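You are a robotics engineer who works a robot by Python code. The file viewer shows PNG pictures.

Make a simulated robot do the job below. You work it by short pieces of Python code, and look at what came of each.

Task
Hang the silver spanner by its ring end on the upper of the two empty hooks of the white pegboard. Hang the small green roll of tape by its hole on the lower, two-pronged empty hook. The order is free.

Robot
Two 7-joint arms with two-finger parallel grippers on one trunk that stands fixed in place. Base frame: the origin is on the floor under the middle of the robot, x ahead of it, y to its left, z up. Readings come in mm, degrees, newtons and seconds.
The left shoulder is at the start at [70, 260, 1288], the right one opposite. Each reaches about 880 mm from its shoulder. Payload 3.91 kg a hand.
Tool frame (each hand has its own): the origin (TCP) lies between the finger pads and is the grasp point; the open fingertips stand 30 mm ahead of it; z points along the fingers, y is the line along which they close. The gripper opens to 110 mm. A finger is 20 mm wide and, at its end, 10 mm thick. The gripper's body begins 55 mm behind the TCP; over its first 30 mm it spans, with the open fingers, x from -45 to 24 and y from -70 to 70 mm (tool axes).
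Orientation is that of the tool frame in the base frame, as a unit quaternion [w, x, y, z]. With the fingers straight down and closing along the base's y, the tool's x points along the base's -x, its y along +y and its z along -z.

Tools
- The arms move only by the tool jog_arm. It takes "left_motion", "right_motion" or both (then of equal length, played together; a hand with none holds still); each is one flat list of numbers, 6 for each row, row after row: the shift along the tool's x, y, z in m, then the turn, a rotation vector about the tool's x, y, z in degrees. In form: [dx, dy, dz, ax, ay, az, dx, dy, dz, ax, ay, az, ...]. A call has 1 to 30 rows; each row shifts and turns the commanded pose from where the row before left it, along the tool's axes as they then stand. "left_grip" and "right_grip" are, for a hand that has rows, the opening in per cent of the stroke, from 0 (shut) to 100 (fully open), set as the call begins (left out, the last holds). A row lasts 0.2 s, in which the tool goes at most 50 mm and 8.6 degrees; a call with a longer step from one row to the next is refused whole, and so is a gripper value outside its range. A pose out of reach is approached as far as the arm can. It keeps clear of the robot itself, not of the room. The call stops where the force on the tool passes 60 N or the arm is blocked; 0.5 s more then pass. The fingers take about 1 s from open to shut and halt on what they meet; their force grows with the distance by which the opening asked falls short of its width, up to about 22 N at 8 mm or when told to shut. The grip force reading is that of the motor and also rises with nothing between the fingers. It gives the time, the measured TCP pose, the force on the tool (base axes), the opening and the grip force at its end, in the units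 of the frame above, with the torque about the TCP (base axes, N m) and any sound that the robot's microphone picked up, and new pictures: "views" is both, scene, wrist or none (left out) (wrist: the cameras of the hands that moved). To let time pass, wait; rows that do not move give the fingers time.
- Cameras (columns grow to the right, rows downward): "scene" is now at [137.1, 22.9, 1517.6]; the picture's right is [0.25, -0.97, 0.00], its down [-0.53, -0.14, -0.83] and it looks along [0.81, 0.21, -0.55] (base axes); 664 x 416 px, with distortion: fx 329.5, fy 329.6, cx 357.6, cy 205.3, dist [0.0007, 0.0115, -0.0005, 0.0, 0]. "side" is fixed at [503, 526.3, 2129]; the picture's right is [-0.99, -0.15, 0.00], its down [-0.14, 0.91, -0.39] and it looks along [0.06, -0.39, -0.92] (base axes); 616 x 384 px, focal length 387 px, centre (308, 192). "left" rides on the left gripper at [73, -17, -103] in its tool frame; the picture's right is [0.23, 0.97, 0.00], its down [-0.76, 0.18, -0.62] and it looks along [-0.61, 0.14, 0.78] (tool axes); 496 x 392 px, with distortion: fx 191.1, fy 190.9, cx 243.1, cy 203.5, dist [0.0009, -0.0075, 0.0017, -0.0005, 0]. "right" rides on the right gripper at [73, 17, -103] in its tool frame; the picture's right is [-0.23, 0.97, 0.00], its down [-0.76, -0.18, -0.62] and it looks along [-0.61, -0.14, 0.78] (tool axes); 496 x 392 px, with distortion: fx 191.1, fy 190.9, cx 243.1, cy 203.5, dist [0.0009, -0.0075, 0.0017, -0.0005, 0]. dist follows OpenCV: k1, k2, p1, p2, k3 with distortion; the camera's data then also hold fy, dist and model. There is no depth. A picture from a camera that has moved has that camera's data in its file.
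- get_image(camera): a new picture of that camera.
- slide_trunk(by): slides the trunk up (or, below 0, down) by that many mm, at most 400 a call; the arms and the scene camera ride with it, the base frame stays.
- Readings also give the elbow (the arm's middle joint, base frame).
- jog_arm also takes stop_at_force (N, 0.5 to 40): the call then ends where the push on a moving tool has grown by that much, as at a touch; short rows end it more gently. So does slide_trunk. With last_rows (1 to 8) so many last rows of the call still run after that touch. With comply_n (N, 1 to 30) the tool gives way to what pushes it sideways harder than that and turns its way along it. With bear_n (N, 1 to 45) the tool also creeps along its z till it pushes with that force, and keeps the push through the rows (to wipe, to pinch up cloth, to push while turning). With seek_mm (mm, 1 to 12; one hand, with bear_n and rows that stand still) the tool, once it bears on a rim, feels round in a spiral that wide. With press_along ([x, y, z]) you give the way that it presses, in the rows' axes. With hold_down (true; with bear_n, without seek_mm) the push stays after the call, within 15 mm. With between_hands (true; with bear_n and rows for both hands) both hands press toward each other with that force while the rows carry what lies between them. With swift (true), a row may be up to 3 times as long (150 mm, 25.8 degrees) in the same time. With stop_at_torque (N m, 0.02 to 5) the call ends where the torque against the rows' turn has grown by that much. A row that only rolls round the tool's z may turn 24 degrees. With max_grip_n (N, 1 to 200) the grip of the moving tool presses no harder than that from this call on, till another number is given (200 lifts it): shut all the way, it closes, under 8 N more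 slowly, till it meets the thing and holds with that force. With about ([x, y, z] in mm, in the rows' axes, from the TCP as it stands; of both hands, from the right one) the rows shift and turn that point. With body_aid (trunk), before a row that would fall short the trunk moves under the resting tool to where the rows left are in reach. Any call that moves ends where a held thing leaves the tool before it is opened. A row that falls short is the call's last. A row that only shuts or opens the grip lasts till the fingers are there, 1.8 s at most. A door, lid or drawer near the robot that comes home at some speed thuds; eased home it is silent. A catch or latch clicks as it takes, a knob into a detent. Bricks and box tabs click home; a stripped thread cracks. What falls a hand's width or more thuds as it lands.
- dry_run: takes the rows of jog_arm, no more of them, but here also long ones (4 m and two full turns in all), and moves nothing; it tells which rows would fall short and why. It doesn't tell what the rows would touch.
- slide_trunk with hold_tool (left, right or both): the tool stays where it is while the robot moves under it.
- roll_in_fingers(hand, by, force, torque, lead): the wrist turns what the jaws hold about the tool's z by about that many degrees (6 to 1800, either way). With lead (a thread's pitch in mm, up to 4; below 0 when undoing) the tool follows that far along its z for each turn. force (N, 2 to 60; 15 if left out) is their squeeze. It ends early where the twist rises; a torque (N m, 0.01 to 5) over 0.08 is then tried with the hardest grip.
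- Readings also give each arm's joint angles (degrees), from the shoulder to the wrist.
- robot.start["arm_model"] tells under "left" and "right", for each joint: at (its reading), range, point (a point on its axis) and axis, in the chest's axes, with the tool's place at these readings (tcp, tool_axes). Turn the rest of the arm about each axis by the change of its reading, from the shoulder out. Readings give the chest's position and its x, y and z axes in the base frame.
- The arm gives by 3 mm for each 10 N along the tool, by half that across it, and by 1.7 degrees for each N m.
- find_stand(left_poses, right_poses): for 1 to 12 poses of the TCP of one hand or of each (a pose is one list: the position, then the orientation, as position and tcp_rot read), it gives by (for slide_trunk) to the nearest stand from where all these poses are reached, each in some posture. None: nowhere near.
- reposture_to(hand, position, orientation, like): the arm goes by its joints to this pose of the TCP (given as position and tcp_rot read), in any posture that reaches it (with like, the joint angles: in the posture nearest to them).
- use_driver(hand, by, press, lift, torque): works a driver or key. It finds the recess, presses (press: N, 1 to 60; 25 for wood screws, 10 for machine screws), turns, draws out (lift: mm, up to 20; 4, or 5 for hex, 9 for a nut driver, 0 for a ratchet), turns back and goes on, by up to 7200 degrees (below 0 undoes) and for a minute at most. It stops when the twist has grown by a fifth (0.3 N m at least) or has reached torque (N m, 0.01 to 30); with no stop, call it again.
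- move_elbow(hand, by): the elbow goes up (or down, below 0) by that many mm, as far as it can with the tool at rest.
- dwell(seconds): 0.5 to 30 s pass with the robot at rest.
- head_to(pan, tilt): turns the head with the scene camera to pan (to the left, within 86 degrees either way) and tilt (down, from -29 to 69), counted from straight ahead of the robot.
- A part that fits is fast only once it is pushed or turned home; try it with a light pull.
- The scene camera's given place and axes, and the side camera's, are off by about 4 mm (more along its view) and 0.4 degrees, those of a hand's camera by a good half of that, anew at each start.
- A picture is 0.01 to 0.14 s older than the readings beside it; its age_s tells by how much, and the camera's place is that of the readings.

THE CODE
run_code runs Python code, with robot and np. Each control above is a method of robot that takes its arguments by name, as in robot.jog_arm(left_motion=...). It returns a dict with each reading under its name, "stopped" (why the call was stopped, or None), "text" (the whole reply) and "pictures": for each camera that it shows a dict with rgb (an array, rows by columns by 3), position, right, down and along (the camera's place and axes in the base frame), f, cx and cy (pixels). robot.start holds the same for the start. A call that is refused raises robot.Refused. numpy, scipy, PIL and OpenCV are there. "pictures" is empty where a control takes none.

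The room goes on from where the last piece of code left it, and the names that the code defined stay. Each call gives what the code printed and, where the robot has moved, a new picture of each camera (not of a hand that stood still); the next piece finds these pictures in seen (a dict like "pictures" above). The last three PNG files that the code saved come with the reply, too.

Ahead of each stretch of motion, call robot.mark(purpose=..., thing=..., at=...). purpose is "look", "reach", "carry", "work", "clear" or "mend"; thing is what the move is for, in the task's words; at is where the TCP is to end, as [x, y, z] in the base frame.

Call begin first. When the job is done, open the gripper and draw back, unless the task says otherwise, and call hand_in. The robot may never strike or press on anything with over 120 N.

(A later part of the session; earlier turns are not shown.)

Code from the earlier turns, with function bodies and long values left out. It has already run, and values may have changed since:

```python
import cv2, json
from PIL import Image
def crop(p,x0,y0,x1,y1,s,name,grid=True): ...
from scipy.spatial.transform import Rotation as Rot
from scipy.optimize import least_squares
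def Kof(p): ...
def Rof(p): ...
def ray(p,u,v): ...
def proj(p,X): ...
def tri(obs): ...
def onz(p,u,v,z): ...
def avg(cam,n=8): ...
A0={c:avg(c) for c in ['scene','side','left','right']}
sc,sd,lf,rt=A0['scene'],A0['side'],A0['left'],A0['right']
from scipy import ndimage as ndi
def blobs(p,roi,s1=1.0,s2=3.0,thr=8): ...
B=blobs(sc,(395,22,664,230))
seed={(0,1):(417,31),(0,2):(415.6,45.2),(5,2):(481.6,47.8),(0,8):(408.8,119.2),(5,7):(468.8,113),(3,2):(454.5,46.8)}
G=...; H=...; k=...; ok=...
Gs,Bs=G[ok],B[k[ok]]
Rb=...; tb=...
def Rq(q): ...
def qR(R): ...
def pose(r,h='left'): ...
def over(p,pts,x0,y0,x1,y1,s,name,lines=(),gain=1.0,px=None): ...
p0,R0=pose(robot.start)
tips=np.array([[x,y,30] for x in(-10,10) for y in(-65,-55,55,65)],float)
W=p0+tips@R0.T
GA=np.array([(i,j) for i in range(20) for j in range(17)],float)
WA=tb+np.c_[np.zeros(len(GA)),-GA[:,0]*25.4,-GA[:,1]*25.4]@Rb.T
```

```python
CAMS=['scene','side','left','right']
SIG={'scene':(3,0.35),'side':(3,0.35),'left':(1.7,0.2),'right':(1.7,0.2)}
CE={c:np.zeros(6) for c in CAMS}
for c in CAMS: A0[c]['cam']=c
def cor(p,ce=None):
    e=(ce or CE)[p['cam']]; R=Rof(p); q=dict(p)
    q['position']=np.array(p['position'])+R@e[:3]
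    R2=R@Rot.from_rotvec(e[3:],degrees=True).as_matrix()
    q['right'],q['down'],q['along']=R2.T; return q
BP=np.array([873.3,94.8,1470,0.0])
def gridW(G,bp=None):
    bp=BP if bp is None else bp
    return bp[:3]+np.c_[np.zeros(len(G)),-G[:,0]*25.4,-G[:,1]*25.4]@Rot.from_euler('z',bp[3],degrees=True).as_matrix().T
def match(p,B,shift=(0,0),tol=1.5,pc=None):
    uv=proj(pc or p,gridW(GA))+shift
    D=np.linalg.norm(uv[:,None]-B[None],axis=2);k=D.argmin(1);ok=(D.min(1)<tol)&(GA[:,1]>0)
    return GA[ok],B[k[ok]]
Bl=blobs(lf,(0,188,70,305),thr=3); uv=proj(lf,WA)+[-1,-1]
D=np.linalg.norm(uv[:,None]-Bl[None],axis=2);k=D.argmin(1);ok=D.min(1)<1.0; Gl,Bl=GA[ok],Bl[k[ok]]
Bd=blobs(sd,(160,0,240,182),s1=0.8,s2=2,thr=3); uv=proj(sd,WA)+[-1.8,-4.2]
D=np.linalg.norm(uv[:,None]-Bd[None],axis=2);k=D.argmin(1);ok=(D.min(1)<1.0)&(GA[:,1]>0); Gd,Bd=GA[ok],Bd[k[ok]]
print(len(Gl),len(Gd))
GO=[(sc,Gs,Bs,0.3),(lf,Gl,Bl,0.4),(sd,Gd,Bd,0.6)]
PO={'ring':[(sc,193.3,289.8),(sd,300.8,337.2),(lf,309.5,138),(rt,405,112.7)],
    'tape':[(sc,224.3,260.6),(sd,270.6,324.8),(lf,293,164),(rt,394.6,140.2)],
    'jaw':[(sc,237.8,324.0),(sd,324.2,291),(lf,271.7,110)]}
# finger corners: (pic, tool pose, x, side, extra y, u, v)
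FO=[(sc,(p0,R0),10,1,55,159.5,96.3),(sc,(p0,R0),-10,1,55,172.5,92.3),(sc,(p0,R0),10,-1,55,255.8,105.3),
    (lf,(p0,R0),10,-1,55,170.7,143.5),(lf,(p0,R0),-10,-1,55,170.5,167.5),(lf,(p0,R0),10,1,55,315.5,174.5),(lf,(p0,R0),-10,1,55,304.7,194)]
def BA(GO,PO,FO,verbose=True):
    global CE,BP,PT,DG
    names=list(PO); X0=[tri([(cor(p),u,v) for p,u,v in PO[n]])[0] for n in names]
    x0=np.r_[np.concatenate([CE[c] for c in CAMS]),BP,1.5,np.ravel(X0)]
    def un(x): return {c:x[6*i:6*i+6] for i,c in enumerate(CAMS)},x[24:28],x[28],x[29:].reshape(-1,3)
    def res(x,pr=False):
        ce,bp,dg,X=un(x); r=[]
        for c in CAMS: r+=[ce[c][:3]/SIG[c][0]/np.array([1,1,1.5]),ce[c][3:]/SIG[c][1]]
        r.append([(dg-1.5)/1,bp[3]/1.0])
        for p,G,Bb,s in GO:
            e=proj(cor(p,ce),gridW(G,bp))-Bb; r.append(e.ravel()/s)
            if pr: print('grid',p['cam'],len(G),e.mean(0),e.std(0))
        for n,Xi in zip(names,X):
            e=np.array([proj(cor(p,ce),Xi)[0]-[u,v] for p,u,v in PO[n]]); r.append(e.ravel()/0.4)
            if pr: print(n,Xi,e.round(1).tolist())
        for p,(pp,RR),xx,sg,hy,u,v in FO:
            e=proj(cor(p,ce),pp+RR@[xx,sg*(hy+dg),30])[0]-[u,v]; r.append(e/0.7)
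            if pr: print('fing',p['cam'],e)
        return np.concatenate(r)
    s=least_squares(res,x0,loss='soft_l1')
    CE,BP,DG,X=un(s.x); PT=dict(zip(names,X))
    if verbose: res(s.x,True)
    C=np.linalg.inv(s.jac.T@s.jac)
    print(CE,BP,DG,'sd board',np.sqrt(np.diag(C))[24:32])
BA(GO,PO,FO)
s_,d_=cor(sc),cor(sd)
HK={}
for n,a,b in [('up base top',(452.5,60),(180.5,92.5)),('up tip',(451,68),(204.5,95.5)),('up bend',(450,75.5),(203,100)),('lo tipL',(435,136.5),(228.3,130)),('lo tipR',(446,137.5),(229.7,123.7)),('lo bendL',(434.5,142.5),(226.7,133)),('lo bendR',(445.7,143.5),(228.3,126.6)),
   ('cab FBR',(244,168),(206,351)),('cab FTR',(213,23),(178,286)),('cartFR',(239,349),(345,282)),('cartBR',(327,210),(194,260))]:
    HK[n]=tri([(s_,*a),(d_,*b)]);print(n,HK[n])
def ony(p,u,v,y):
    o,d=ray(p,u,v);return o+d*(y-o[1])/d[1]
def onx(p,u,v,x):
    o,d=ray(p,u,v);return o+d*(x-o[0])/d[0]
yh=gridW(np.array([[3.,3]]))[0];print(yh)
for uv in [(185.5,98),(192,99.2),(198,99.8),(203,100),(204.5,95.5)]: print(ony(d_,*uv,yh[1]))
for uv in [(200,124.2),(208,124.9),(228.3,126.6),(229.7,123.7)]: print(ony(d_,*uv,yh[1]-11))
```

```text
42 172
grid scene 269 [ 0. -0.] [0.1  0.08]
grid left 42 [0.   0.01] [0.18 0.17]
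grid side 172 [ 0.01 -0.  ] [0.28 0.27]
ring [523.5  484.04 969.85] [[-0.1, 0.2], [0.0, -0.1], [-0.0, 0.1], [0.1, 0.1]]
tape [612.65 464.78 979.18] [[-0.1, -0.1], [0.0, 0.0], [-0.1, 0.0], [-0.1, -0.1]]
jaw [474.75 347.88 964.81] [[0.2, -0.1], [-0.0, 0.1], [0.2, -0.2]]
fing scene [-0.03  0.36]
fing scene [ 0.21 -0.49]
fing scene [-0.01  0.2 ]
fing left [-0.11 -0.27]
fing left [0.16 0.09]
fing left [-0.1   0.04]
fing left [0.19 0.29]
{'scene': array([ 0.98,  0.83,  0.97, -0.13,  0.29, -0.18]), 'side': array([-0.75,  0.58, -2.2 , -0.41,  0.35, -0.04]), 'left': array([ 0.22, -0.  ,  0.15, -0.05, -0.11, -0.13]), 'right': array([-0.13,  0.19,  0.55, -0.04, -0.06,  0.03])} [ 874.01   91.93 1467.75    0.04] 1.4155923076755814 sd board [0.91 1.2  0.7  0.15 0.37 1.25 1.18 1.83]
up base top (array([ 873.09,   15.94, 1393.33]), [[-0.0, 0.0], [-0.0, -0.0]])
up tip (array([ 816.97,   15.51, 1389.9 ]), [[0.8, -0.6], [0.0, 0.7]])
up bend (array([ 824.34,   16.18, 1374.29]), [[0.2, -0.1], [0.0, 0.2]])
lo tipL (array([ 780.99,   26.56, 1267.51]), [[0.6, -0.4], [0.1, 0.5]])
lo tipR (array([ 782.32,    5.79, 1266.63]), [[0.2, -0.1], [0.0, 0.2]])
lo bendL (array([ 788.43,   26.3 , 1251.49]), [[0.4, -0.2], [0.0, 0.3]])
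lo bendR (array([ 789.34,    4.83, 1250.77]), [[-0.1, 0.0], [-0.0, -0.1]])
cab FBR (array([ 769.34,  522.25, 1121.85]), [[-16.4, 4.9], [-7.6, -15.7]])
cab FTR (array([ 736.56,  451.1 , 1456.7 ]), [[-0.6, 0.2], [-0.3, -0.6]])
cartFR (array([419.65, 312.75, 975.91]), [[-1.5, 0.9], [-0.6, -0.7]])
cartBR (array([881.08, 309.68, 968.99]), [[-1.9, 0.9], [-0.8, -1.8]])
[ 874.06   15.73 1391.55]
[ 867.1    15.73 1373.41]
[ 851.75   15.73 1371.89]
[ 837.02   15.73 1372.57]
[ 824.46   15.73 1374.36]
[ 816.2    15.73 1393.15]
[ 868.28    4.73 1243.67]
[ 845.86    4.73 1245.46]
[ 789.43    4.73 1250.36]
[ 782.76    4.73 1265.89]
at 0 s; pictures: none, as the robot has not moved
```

```python
def rect(p,O,ex,ey,xr,yr,s=6,gain=1.0):
    xs=np.arange(xr[0],xr[1],1/s);ys=np.arange(yr[0],yr[1],1/s)
    XX,YY=np.meshgrid(xs,ys);Wp=np.array(O)+XX.reshape(-1,1)*ex+YY.reshape(-1,1)*ey
    c=(Wp-np.array(p['position']))@Rof(p); x=c[:,0]/c[:,2];y=c[:,1]/c[:,2];k1,k2,p1,p2,k3=p.get('dist',np.zeros(5));r2=x*x+y*y
    m=1+k1*r2+k2*r2*r2; xd=x*m+2*p1*x*y+p2*(r2+2*x*x); yd=y*m+p1*(r2+2*y*y)+2*p2*x*y
    u=(xd*p['f']+p['cx']).reshape(XX.shape).astype(np.float32);v=(yd*p.get('fy',p['f'])+p['cy']).reshape(XX.shape).astype(np.float32)
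    im=cv2.remap((p['f32'] if 'f32' in p else p['rgb']).astype(np.float32),u,v,cv2.INTER_CUBIC)
    raw=im.copy()
    im=np.clip(im*gain,0,255).astype(np.uint8)
    for x in range(int(np.ceil(xr[0]/10))*10,int(xr[1]),10):
        X=int((x-xr[0])*s);cv2.line(im,(X,0),(X,8),(255,255,0),1);cv2.putText(im,str(x),(X-10,20),0,0.35,(255,255,0),1)
    for y in range(int(np.ceil(yr[0]/10))*10,int(yr[1]),10):
        Y=int((y-yr[0])*s);cv2.line(im,(0,Y),(8,Y),(255,255,0),1);cv2.putText(im,str(y),(10,Y+4),0,0.35,(255,255,0),1)
    return im,raw
ex=PT['ring']-PT['jaw'];ex[2]=0;print(np.linalg.norm(ex));ex/=np.linalg.norm(ex);ey=np.cross([0,0,-1],ex)
print(np.degrees(np.arctan2(ex[1],ex[0])))
O=np.array([*PT['ring'][:2],965.5])
Image.fromarray(np.vstack([rect(cor(p),O,ex,ey,(-170,20),(-25,25),gain=1.4)[0] for p in (sc,sd,lf)])).save('a.png')
Image.fromarray(np.hstack([rect(cor(p),PT['tape'],np.array([0,-1,0]),np.array([-1,0,0]),(-40,40),(-40,55),s=5,gain=1.8)[0] for p in (sc,sd,lf)])).save('b.png')
print(onx(s_,244,168,736.5),onx(s_,105,150,736.5),onx(s_,45,20,736.5))
```

```text
144.62690355529048
70.30252569146857
[ 736.5   448.41 1161.93] [ 736.5   845.38 1159.54] [ 736.5   841.56 1447.53]
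at 0 s; pictures: a.png, b.png
```

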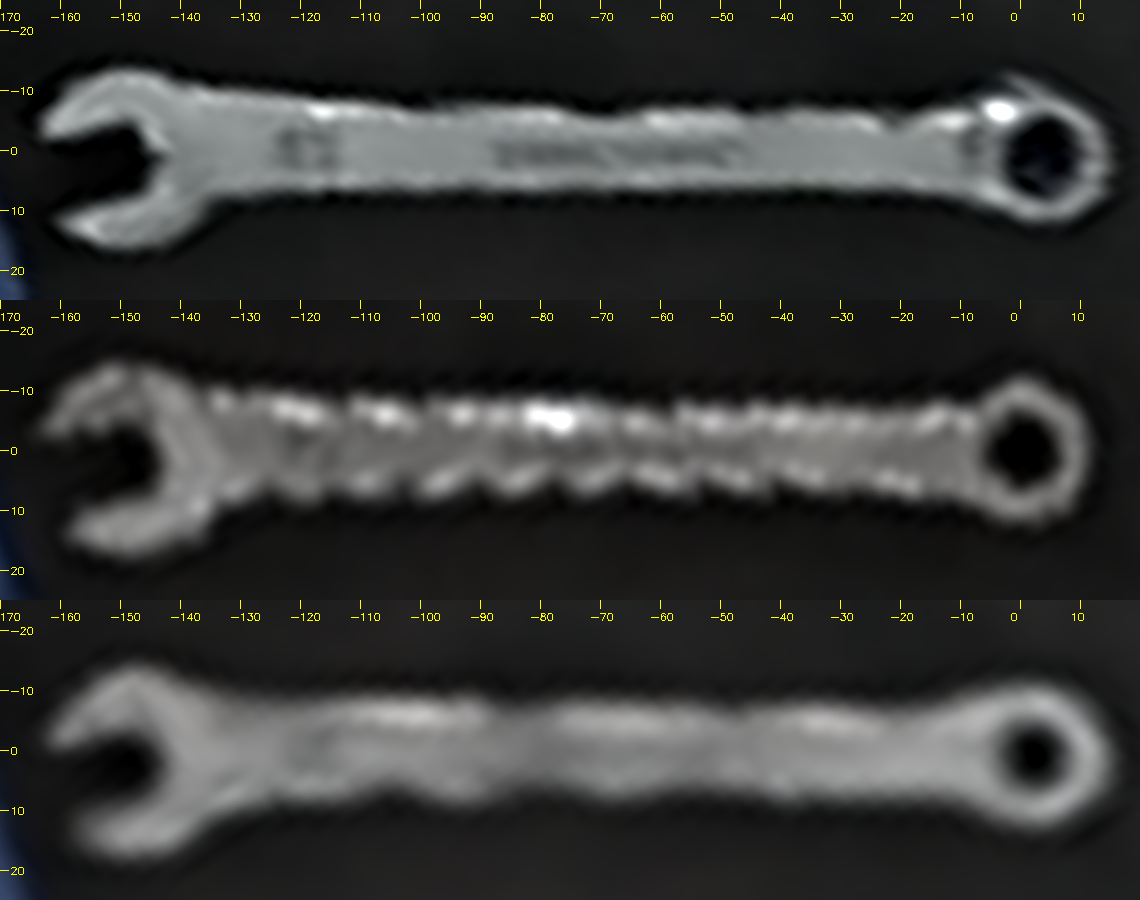

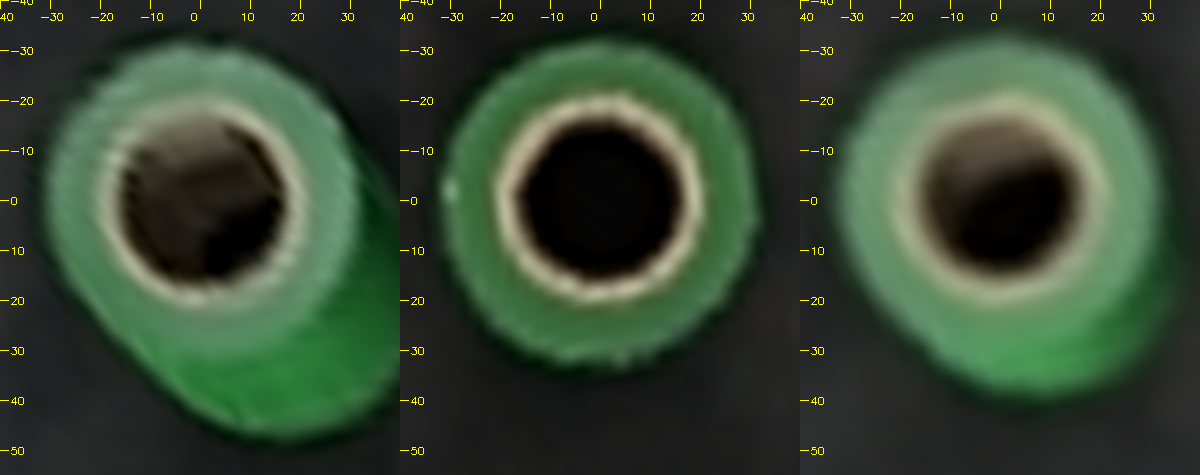

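```python
from scipy.spatial.transform import Slerp
from scipy.interpolate import CubicSpline, PchipInterpolator
def Rtool(yaw,pitch,roll=0):
    # tool z points along azimuth yaw, pitched down by pitch; tool x is 'up/forward'
    a=np.radians(pitch); R=np.array([[np.sin(a),0,np.cos(a)],[0,-1,0],[np.cos(a),0,-np.sin(a)]]).T
    return Rot.from_euler('z',yaw,degrees=True).as_matrix()@R@Rot.from_euler('z',roll,degrees=True).as_matrix()
def PL(p,R): return [float(x) for x in p]+qR(R)
def rows_of(start,poses):
    p,R=start; out=[]
    for p2,R2 in poses:
        out+=list(R.T@(p2-p)/1000)+list(Rot.from_matrix(R.T@R2).as_rotvec(degrees=True)); p,R=p2,R2
    return [float(x) for x in out]
def ease(n,e=0.25):
    t=(np.arange(n)+.5)/n; v=np.minimum(1,np.minimum(t,1-t)/e+0.1); return np.cumsum(v)/v.sum()
def line(a,b,n,e=0.25):
    sl=Slerp([0,1],Rot.from_matrix([a[1],b[1]]))
    return [(a[0]+(b[0]-a[0])*t,sl(min(t,1)).as_matrix()) for t in (ease(n,e) if e else np.arange(1,n+1)/n)]
gs=np.array([*(PT['ring']-55*ex)[:2],991.]); Rgs=Rtool(70.3,90)
ringT=np.array([55,0,24.])
def at(pt,ptT,R): return (np.array(pt,float)-R@ptT,R)
keys=[(gs,Rgs),at([810,16,1405],ringT,Rtool(0,50)),at([824,16,1374],ringT,Rtool(0,32)),at([857,16,1368],ringT,Rtool(0,0)),
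      (np.array([612.6,464.8,992]),Rtool(0,90)),at([775,16,1280],np.array([0,0,20.]),Rtool(0,45)),at([820,16,1240],np.array([0,0,20.]),Rtool(0,0))]
for k_ in keys: print(k_[0],robot.find_stand(left_poses=[PL(*k_)])['text'])
print(robot.find_stand(left_poses=[PL(*k_) for k_ in keys]))
print(robot.dry_run(left_motion=rows_of((p0,R0),[(gs+[0,0,80],Rgs),keys[0],(gs+[0,0,80],Rgs)]+keys[1:4])))
```

```text
[504.96 432.26 991.  ] by: 0.0
[ 752.44   16.   1388.03] by: 100.0
[ 774.5    16.   1340.08] by: 100.0
[ 833.   16. 1313.] by: 0.0
[612.6 464.8 992. ] by: -100.0
[ 760.86   16.   1294.14] by: 100.0
[ 800.   16. 1240.] by: 0.0
{'stopped': None, 'text': 'by: 100.0', 'by': 100.0, 'pictures': {}}
{'stopped': None, 'text': "left hand would fall short: row 4 (row 4: the arm would meet the robot's body; short by 12.0 mm and 2.0 degrees; another posture of the arm reaches the last pose; with body_aid the robot looks for a place from which the rows are in reach)", 'left hand would fall short': "row 4 (row 4: the arm would meet the robot's body; short by 12.0 mm and 2.0 degrees; another posture of the arm reaches the last pose; with body_aid the robot looks for a place from which the rows are in reach)", 'pictures': {}}
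at 0 s; pictures: scene, side
```

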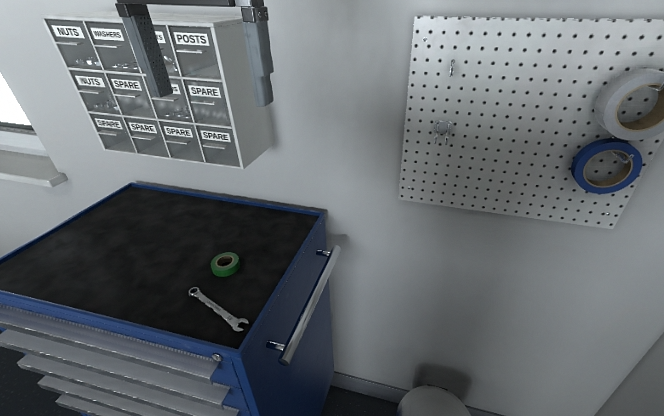

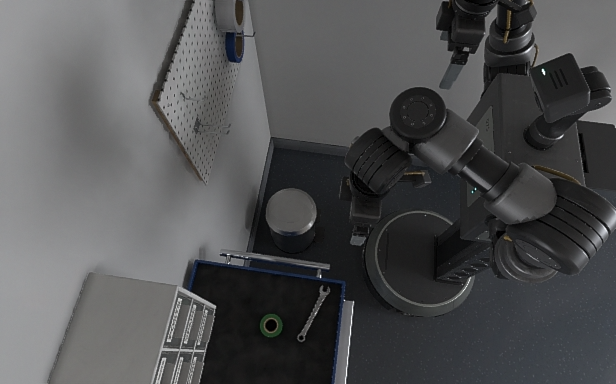

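```python
AM=robot.start['arm_model']
def fk(q,h='left',full=False):
    m=AM[h];R=np.eye(3);t=np.zeros(3);pts=[];axs=[]
    for i in range(7):
        a=np.array(m['axis'][i]);a=a/np.linalg.norm(a);c=np.array(m['point'][i])
        pts.append(R@c+t);axs.append(R@a)
        Ri=Rot.from_rotvec(a*np.radians(q[i]-m['at'][i])).as_matrix()
        t=t+R@(c-Ri@c);R=R@Ri
    p=R@np.array(m['tcp'])+t;Rt=R@np.array(m['tool_axes']).T
    return (p,Rt,np.array(pts),np.array(axs)) if full else (p,Rt)
print(fk(np.zeros(7),full=True))
RG=np.array(AM['left']['range'])
def ik(p,R,q0,dz=0,w=0.02,qp=None,h='left'):
    c=np.array([0.8,0.2,1287.5+dz]);qp=q0 if qp is None else qp
    def f(q):
        a,b=fk(q,h);return np.r_[a+c-p,Rot.from_matrix(b@R.T).as_rotvec(degrees=True)*4,w*(q-qp)]
    def J(q):
        a,b,P,A=fk(q,h,True);return np.r_[np.cross(A,a-P).T*np.pi/180,A.T*4,w*np.eye(7)]
    s=least_squares(f,np.clip(q0,RG[:,0]+.5,RG[:,1]-.5),J,bounds=(RG[:,0],RG[:,1]),max_nfev=60)
    return s.x,np.linalg.norm(s.fun[:6])
q=np.array(robot.start['left_joint angles'])
cur=(p0,R0)
for k_ in [(gs+[0,0,80],Rgs),keys[0],(gs+[0,0,80],Rgs)]+keys[1:4]:
    for pp in line(cur,k_,10,0): q,e=ik(*pp,q)
    cur=k_;P=fk(q,full=True)[2]+[0,0,1287.5];print(k_[0],q,round(e,1),P[3],P[5],np.linalg.norm(P[5]-P[1]))
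for yaw in (0,-10,-20):
  for pitch in (30,40,50):
    ks=[at([810,16,1405],ringT,Rtool(yaw,pitch)),at([824,16,1374],ringT,Rtool(yaw,30)),at([857,16,1368],ringT,Rtool(yaw,0))]
    print(yaw,pitch,robot.dry_run(left_motion=rows_of((p0,R0),[(gs+[0,0,80],Rgs),keys[0],(gs+[0,0,80],Rgs)]+ks))['text'])
```

```text
(array([  69.75,  260.27, -877.86]), array([[-1., -0.,  0.],
       [-0.,  1.,  0.],
       [-0.,  0., -1.]]), array([[  69.8 ,  187.7 ,    0.1 ],
       [  69.8 ,  260.1 ,    0.11],
       [  69.73,  260.09, -113.46],
       [ 100.76,  260.15, -378.26],
       [  69.75,  260.22, -610.31],
       [  69.75,  260.25, -687.86],
       [  69.76,  260.25, -742.86]]), array([[ 0., -1., -0.],
       [ 1.,  0.,  0.],
       [-0., -0.,  1.],
       [ 0., -1., -0.],
       [ 1., -0.,  0.],
       [ 0., -1., -0.],
       [-0., -0.,  1.]]))
[ 504.96  432.26 1071.  ] [ 128.47   45.58 -147.    102.58  -57.99   19.57   29.63] 0.0 [ 302.78  518.5  1439.54] [ 504.16  432.03 1261.  ] 467.910091704692
[504.96 432.26 991.  ] [ 117.5    45.6  -147.    100.47  -51.08   12.44   29.86] 0.0 [ 327.34  518.62 1392.37] [ 504.16  432.03 1181.  ] 479.16454672023474
[ 504.96  432.26 1071.  ] [ 128.38   45.66 -146.79  102.56  -58.18   19.52   29.58] 0.0 [ 302.73  518.85 1439.02] [ 504.16  432.03 1261.  ] 467.91168546515576
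[ 752.44   16.   1388.03] [ 126.34  -21.24 -147.     24.61  -54.52   46.36  -26.62] 1.1 [ 364.39  107.28 1471.99] [ 628.5    16.45 1532.91] 657.0306544474421
[ 774.5    16.   1340.08] [ 127.47   -9.46 -130.5    57.47  -48.55    0.69  -15.35] 0.0 [ 375.2   174.62 1496.3 ] [ 612.56   15.79 1440.75] 614.602270331246
[ 833.   16. 1313.] [ 116.96  -11.8  -141.99   58.43  -32.43  -37.94  -10.32] 0.0 [ 407.51  163.99 1431.99] [ 642.2    15.79 1312.98] 622.8785986553324
0 30 every row is in reach
0 40 every row is in reach
0 50 left hand would fall short: row 4 (row 4: the arm would meet the robot's body; short by 12.0 mm and 2.0 degrees; another posture of the arm reaches the last pose; with body_aid the robot looks for a place from which the rows are in reach)
-10 30 every row is in reach
-10 40 every row is in reach
-10 50 every row is in reach
-20 30 every row is in reach
-20 40 every row is in reach
-20 50 every row is in reach
at 0 s; pictures: scene, side
```

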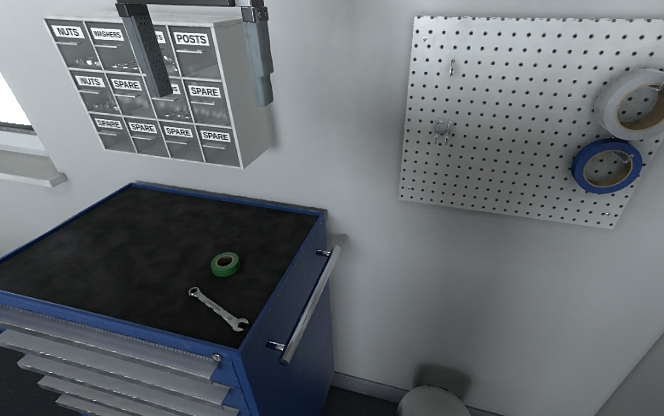

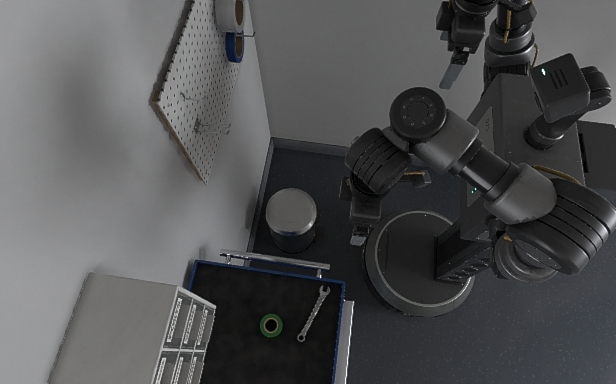

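```python
LAST=robot.start
def show(r):
    p,R=pose(r); z=R[:,2]
    print('t',r['time'],'stop',r['stopped'],'p',p,'F',r['left_contact_force'],'T',r['left_torque'],'w',r['left_gripper_width'],'gf',r['left_grip_force'],'q',r['left_joint angles'],'chest',r.get('chest position'),{k:v for k,v in r.items() if 'sound' in k or 'mean' in k})
def go(poses,grip=None,**kw):
    global LAST
    a=dict(left_motion=rows_of(pose(LAST),poses),**kw)
    if grip is not None:a['left_grip']=grip
    LAST=robot.jog_arm(**a);show(LAST)
    p,R=pose(LAST);print('  err',p-poses[-1][0],Rot.from_matrix(R@poses[-1][1].T).as_rotvec(degrees=True))
    return LAST
def snap(cam,n=8):
    p=avg(cam,n);p['cam']=cam;p['tool']=pose(LAST);return p
tgt=(gs+[0,0,45],Rgs)
robot.mark(purpose='reach',thing='silver spanner',at=gs.tolist())
go(line(pose(LAST),tgt,18),grip=40)
L1=snap('left')
print(LAST['text'])
over(cor(L1),[PT['ring'],PT['jaw'],PT['tape']],140,20,400,260,4,'a.png')
```

```text
t 4.2 stop None p [ 504.2  432.9 1036.4] F [0.5, 0.1, -0.4] T [0.01, -0.01, 0.02] w 44.2 gf 0.0 q [115.1, 51.7, -128.9, 100.4, -69.0, 11.6, 25.8] chest [0.6, 0.2, 1287.4] {}
  err [-0.76  0.64  0.4 ] [0.09 0.07 0.  ]
time: 4.2
left_position: [504.2, 432.9, 1036.4]
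left_tcp_rot: [-0.001, 0.818, 0.576, 0.0]
left_contact_force: [0.5, 0.1, -0.4]
left_torque: [0.01, -0.01, 0.02]
left_gripper_width: 44.2
left_grip_force: 0.0
left_joint angles: [115.1, 51.7, -128.9, 100.4, -69.0, 11.6, 25.8]
left_elbow: [308.7, 542.2, 1380.6]
right_position: [314.2, -32.7, 1564.0]
right_tcp_rot: [-0.001, 0.0, 1.0, -0.001]
right_contact_force: [-0.4, -0.2, -0.1]
right_torque: [0.01, -0.04, -0.01]
right_gripper_width: 110.1
right_grip_force: 0.0
right_joint angles: [159.8, 6.2, -116.5, 71.4, 56.3, 115.2, -64.7]
right_elbow: [214.1, -271.2, 1640.7]
left joints allow a turn about the tool's z of: [200.0, -150.0]
trunk travel left (down, up): [-798.0, 142.0]
chest position: [0.6, 0.2, 1287.4]
chest axes: [[1.0, 0.0, 0.0], [0.0, 1.0, -0.0001], [0.0, 0.0001, 1.0]]
head pan, tilt: [14.7, 33.5]
at 4 s; pictures: scene, left, side, a.png
```

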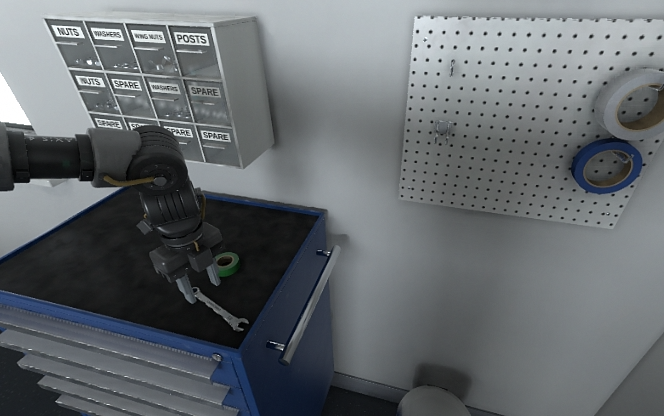

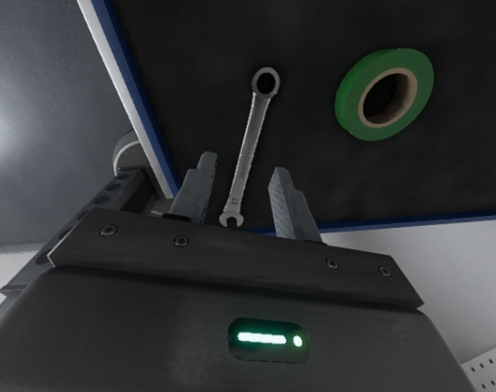

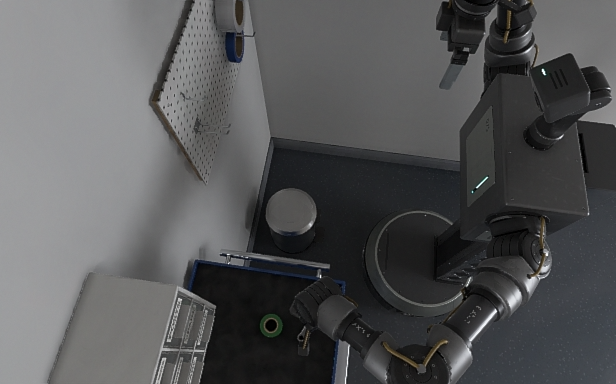

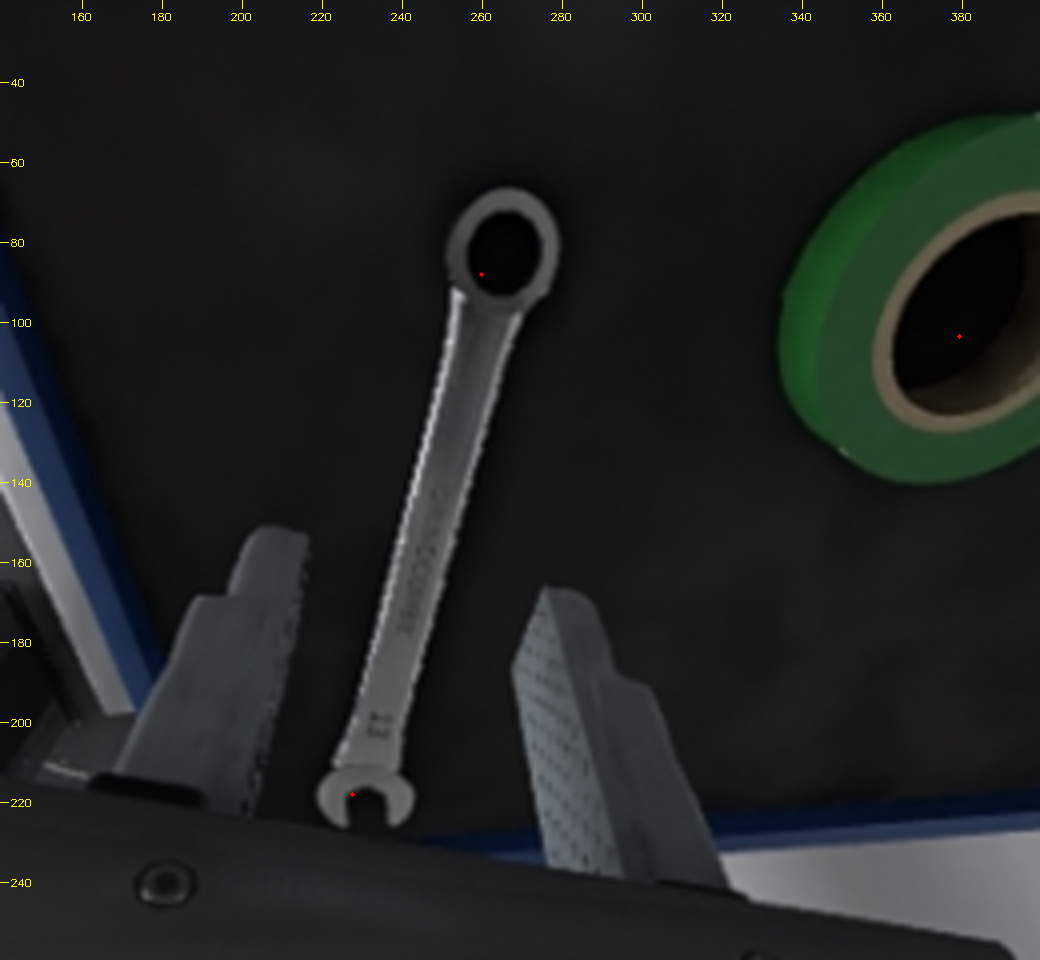

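```python
def camT(p,t): return t[1].T@(p['position']-t[0]), (t[1].T@Rof(p)).T
print(camT(lf,(p0,R0)));print(camT(L1,L1['tool']))
print(Rot.from_matrix(camT(lf,(p0,R0))[1].T@camT(L1,L1['tool'])[1]).as_rotvec(degrees=True))
pp,RR=L1['tool']
print(proj(cor(L1),pp+np.array([[10,-23.5,30],[10,23.5,30],[-10,23.5,30]])@RR.T))
S1=snap('scene');D1=snap('side')
print(S1['position'],S1['along'],sc['position'],sc['along'])
tipsW=pp+np.array([[x,y,30] for x in(-10,10) for y in(-33.5,-23.5,23.5,33.5)])@RR.T
over(cor(S1),np.r_[tipsW,[PT['ring'],PT['tape']]],170,250,260,340,10,'a.png',gain=1.5)
crop(L1,325,35,445,150,8,'b.png')
crop(L1,240,55,290,110,14,'c.png')
print(onz(cor(L1),265.8,82.7,969.85),onz(cor(L1),231.3,216.3,964.8))
```

```text
(array([  71.83,  -17.16, -104.34]), array([[ 0.23,  0.97, -0.  ],
       [-0.76,  0.18, -0.62],
       [-0.6 ,  0.14,  0.78]]))
(array([  72.89,  -16.45, -103.49]), array([[ 0.22,  0.97, -0.  ],
       [-0.76,  0.17, -0.62],
       [-0.61,  0.14,  0.78]]))
[ 0.13  0.08 -0.11]
[[214.65 154.3 ]
 [275.01 167.11]
 [267.26 188.01]]
[ 136.9   22.9 1517.5] [ 0.81  0.21 -0.55] [ 137.1   22.9 1517.6] [ 0.81  0.21 -0.55]
[528.23 486.97 969.85] [480.02 350.29 964.8 ]
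at 4 s; pictures: a.png, b.png, c.png
```

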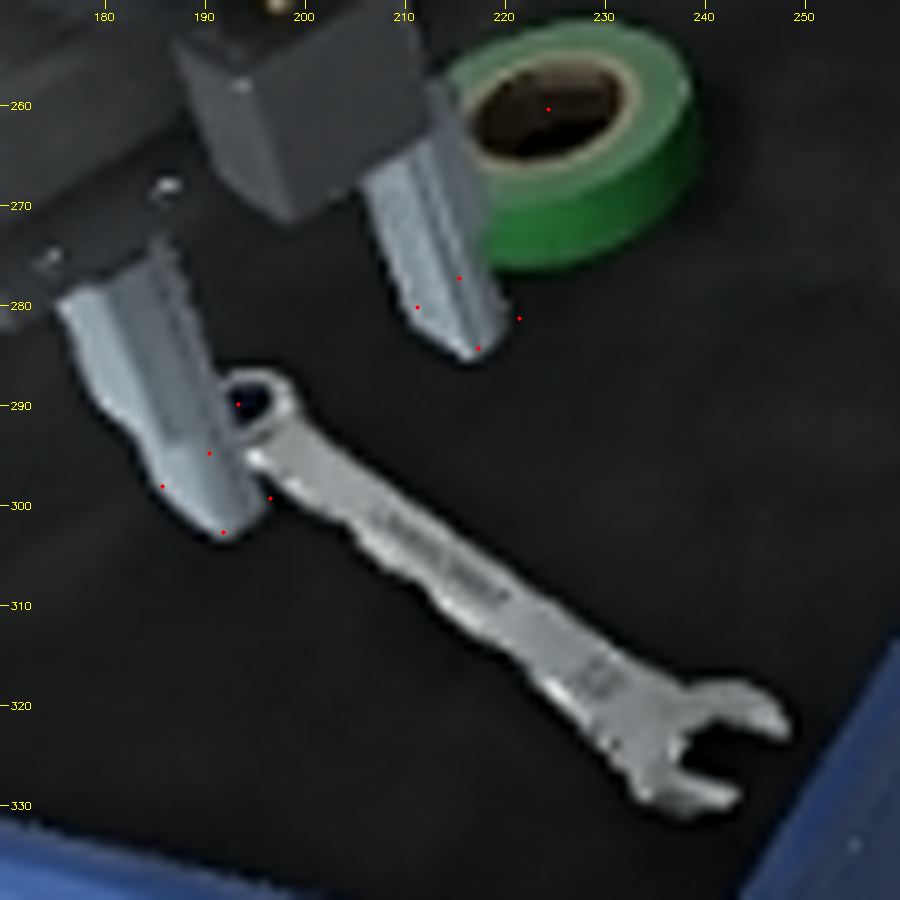

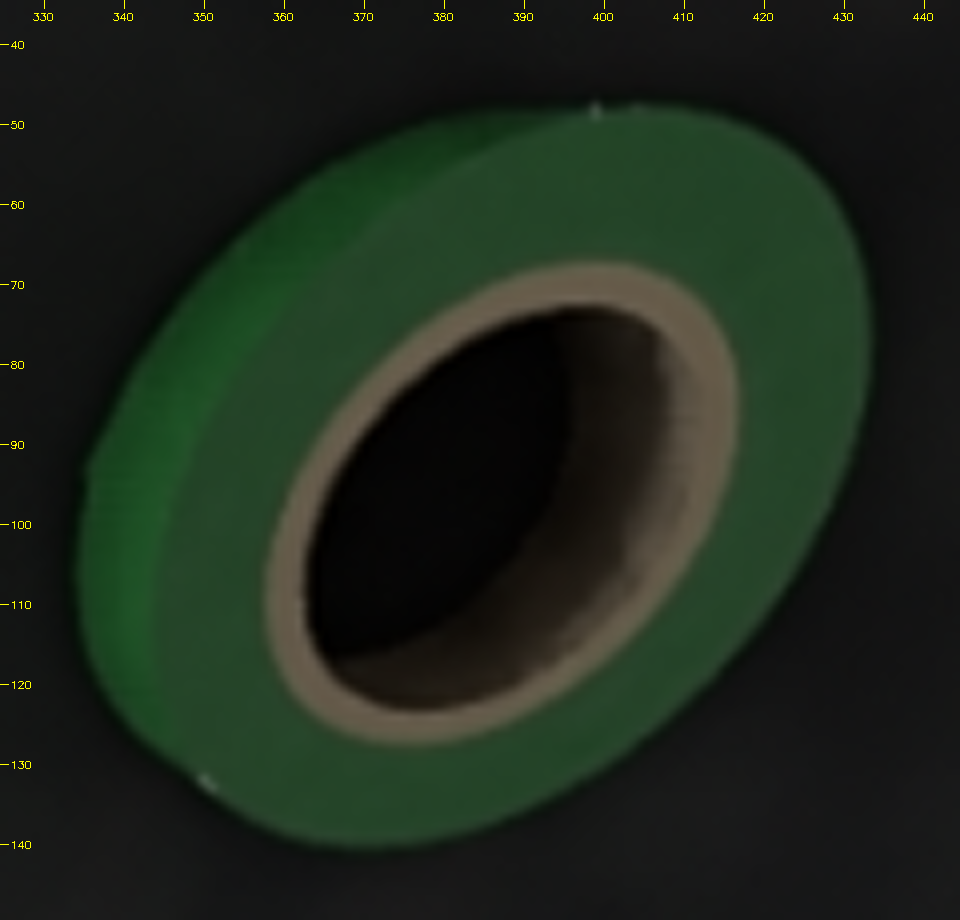

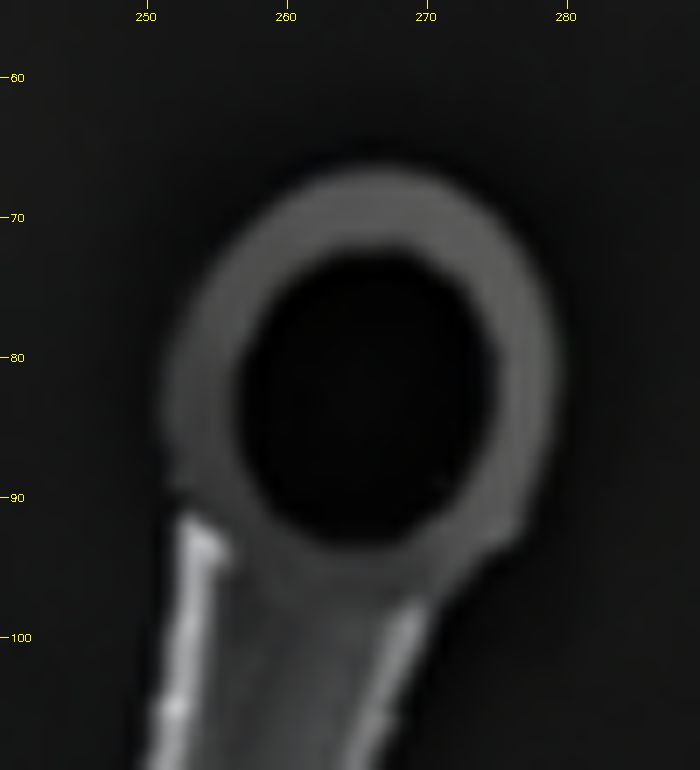

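```python
crop(L1,195,140,305,200,11,'a.png')
Mp=(camT(lf,(p0,R0))[0]+camT(L1,L1['tool'])[0]+np.array([73,-17,-103]))/3
MR=Rot.from_matrix([camT(lf,(p0,R0))[1].T,camT(L1,L1['tool'])[1].T]).mean().as_matrix()
def toolcam(p,e=None):
    e=ME if e is None else e
    q=dict(p);q['position']=Mp+MR@e[:3];q['right'],q['down'],q['along']=(MR@Rot.from_rotvec(e[3:6],degrees=True).as_matrix()).T;return q
def wcam(p,e=None,t=None):
    q=toolcam(p,e);pp,RR=t or p['tool']
    q['position']=pp+RR@q['position']
    for k in('right','down','along'):q[k]=RR@q[k]
    return q
FT=[(10,-1,54.95,170.7,143.5),(-10,-1,54.95,170.5,167.5),(10,1,54.95,315.5,174.5),(-10,1,54.95,304.7,194),(10,-1,22.05,216.8,153.3),(10,1,22.05,275.5,166),(-10,1,22.05,267.3,186.5)]
def rf(x): return np.r_[x[:3]/[1.5,1.5,2.5],x[3:6]/0.2,(x[6]-0.5)/1,np.ravel([proj(toolcam(L1,x),[a,s*(h+x[6]),30])[0]-[u,v] for a,s,h,u,v in FT])/0.5]
s=least_squares(rf,np.zeros(7));ME=s.x;print(ME,s.fun[7:]*.5,toolcam(L1)['position'])
w1=wcam(L1)
print('ring',tri([(w1,265.5,82.8),(s_,193.3,289.8)]),'jaw',tri([(w1,231.3,216.3),(s_,237.8,324.)]))
print(onz(w1,265.5,82.8,969.85),onz(w1,231.3,216.3,964.8))
Image.fromarray(np.vstack([rect(toolcam(L1),[0,0,zz],np.array([1,0,0]),np.array([0,1,0]),(-115,80),(-22,25),gain=1.6)[0] for zz in(71.4,)])).save('b.png')
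Image.fromarray(np.hstack([rect(w1,[PT['tape'][0],PT['tape'][1],zz],np.array([1,0,0]),np.array([0,-1,0]),(-40,45),(-45,40),s=7,gain=1.8)[0] for zz in(979.2,960.2)])).save('c.png')
```

```text
[-0.44  0.52  1.67 -0.06 -0.03 -0.06  0.67] [-0.09 -0.2   0.21  0.42 -0.38 -0.28 -0.17  0.21 -0.09 -0.19  0.1  -0.28  0.4   0.44] [  71.06  -16.97 -102.63]
ring (array([526.36, 485.9 , 967.42]), [[-0.9, -0.5], [0.4, -0.2]]) jaw (array([477.45, 348.93, 962.58]), [[-1.2, -0.6], [0.7, -0.6]])
[526.82 485.74 969.85] [479.2  349.79 964.8 ]
at 4 s; pictures: a.png, b.png, c.png
```

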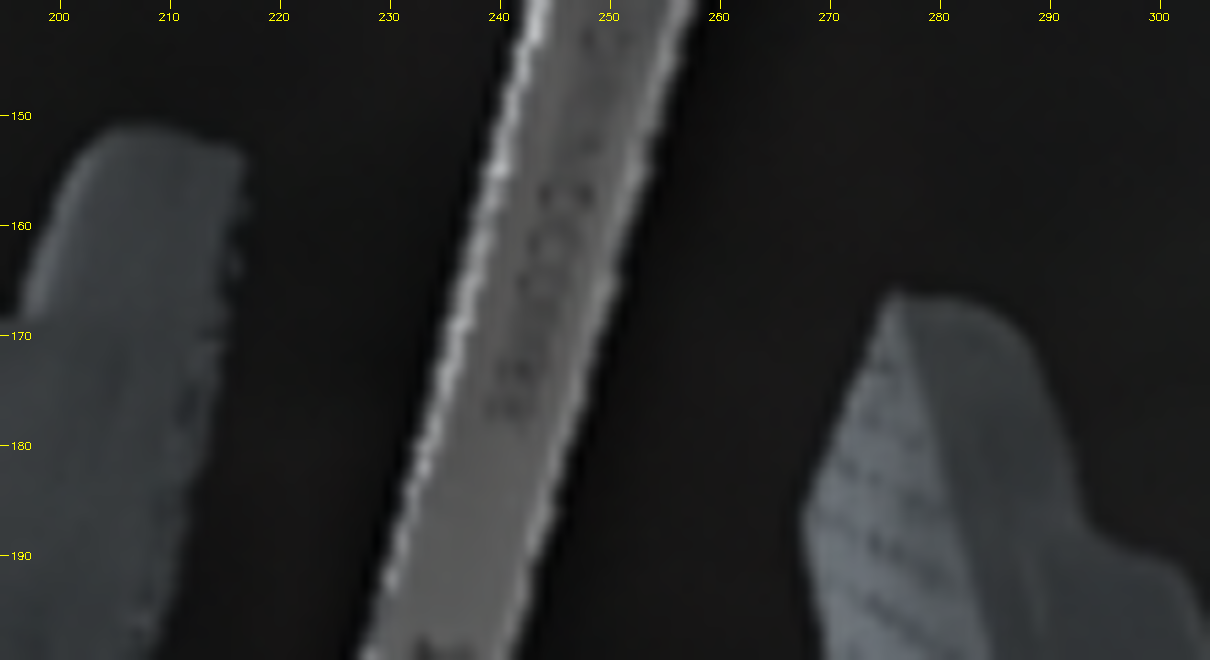

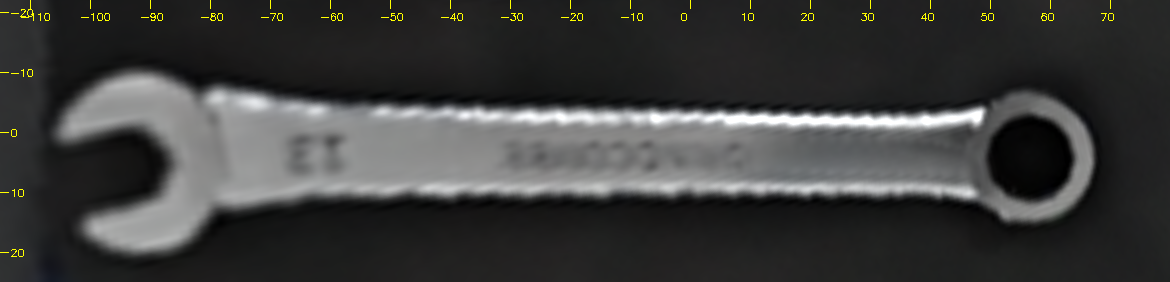

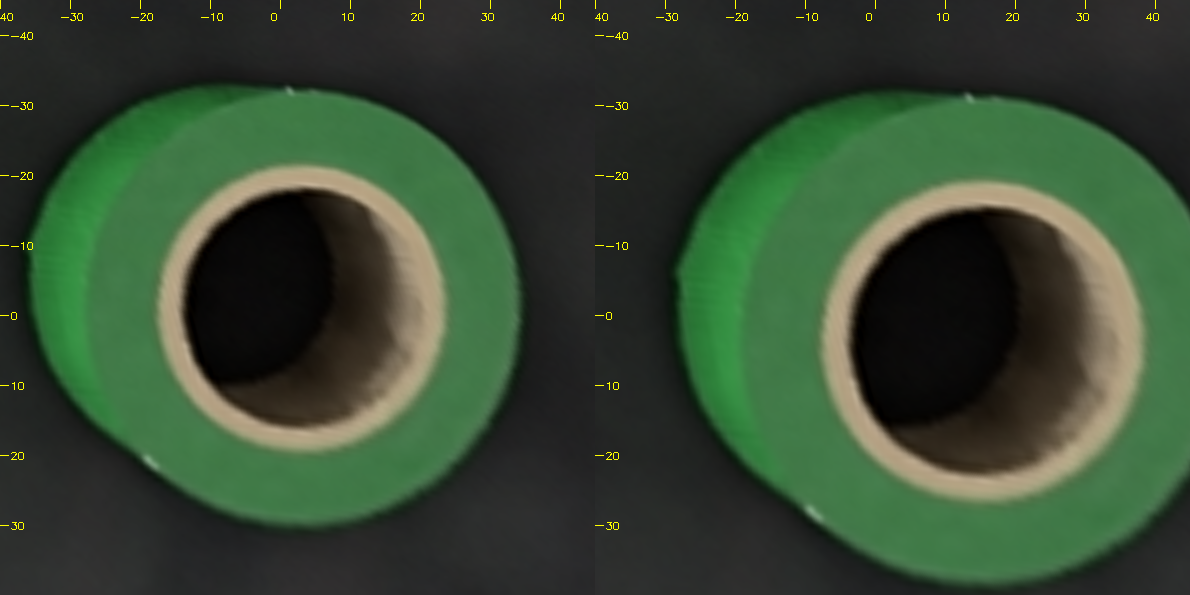

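```python
pp,RR=pose(LAST)
Rgs=Rtool(70.0,90)
g=pp+RR@[1.5,3.3,0]
a=(np.array([g[0],g[1],994.]),Rgs)
robot.mark(purpose='reach',thing='silver spanner',at=[g[0],g[1],989.5])
ps=line(pose(LAST),a,8,0)+[(np.array([g[0],g[1],z]),Rgs) for z in np.arange(993.2,984,-0.8)]
go(ps,grip=28,stop_at_force=2.5)
L2=snap('left')
Image.fromarray(rect(toolcam(L2),[0,0,25],np.array([1,0,0]),np.array([0,1,0]),(-115,80),(-30,30),gain=1.6)[0]).save('b.png')
print(camT(L2,L2['tool']))
```

```text
t 8.1 stop stopped in row 17 (left hand): the force on the tool changed by as much as was asked; the commanded pose now lies on the row's line, as far along as the tool got p [508.8 432.6 990.1] F [0.5, -0.6, 0.6] T [-0.03, -0.02, -0.02] w 30.7 gf 0.5 q [107.1, 51.7, -125.9, 97.3, -66.7, 7.5, 24.1] chest [-0.2, 0.5, 1287.0] {}
  err [ 0.99 -0.6   5.7 ] [0.09 0.07 0.3 ]
(array([  71.48,  -17.12, -104.39]), array([[ 0.23,  0.97, -0.  ],
       [-0.76,  0.18, -0.62],
       [-0.61,  0.14,  0.78]]))
at 8 s; pictures: scene, left, side, b.png
```

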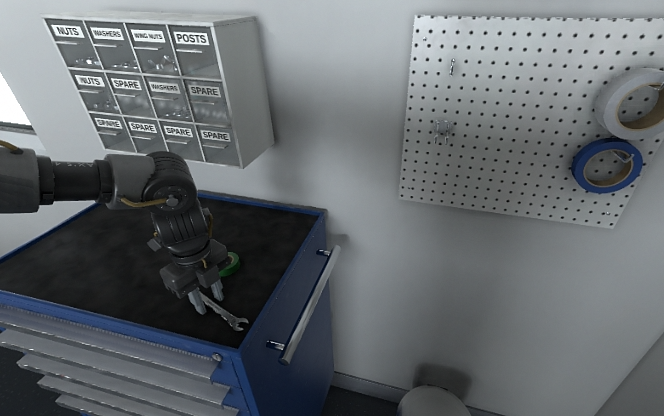

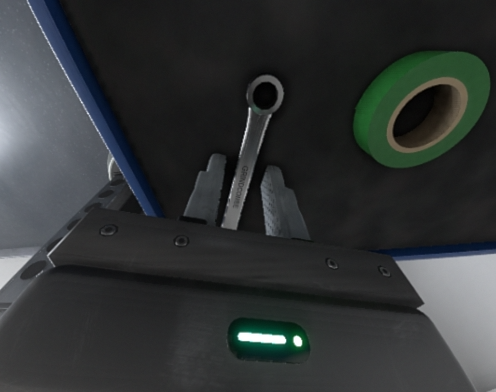

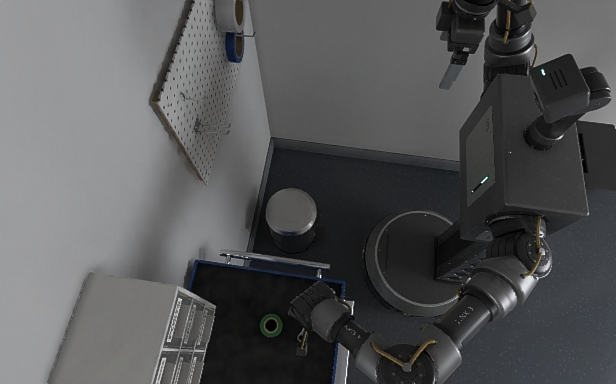

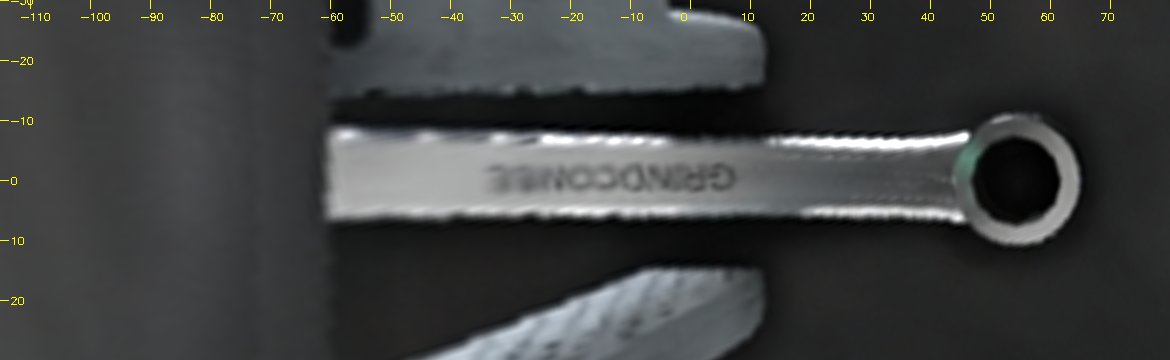

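```python
robot.mark(purpose='reach',thing='silver spanner',at=[508.2,432.9,990.4])
LAST=robot.jog_arm(left_motion=[0,-0.0004,-0.0003,0,0,0]+[0]*6*4,left_grip=0);show(LAST)
L3=snap('left')
Image.fromarray(rect(toolcam(L3),[0,0,25],np.array([1,0,0]),np.array([0,1,0]),(-115,80),(-30,30),gain=1.6)[0]).save('b.png')
print(camT(L3,L3['tool'])[0])
```

```text
t 9.7 stop None p [508.9 432.7 990.2] F [0.3, -0.2, 0.6] T [0.01, -0.01, -0.01] w 12.5 gf 22.2 q [107.1, 51.7, -125.9, 97.3, -66.7, 7.6, 24.0] chest [-0.2, 0.5, 1287.1] {'left_mean force': [-0.05, 0.26, 1.03], 'right_mean force': [0.41, 0.03, 0.02]}
[  71.58  -17.15 -104.29]
at 10 s; pictures: scene, left, side, b.png
```

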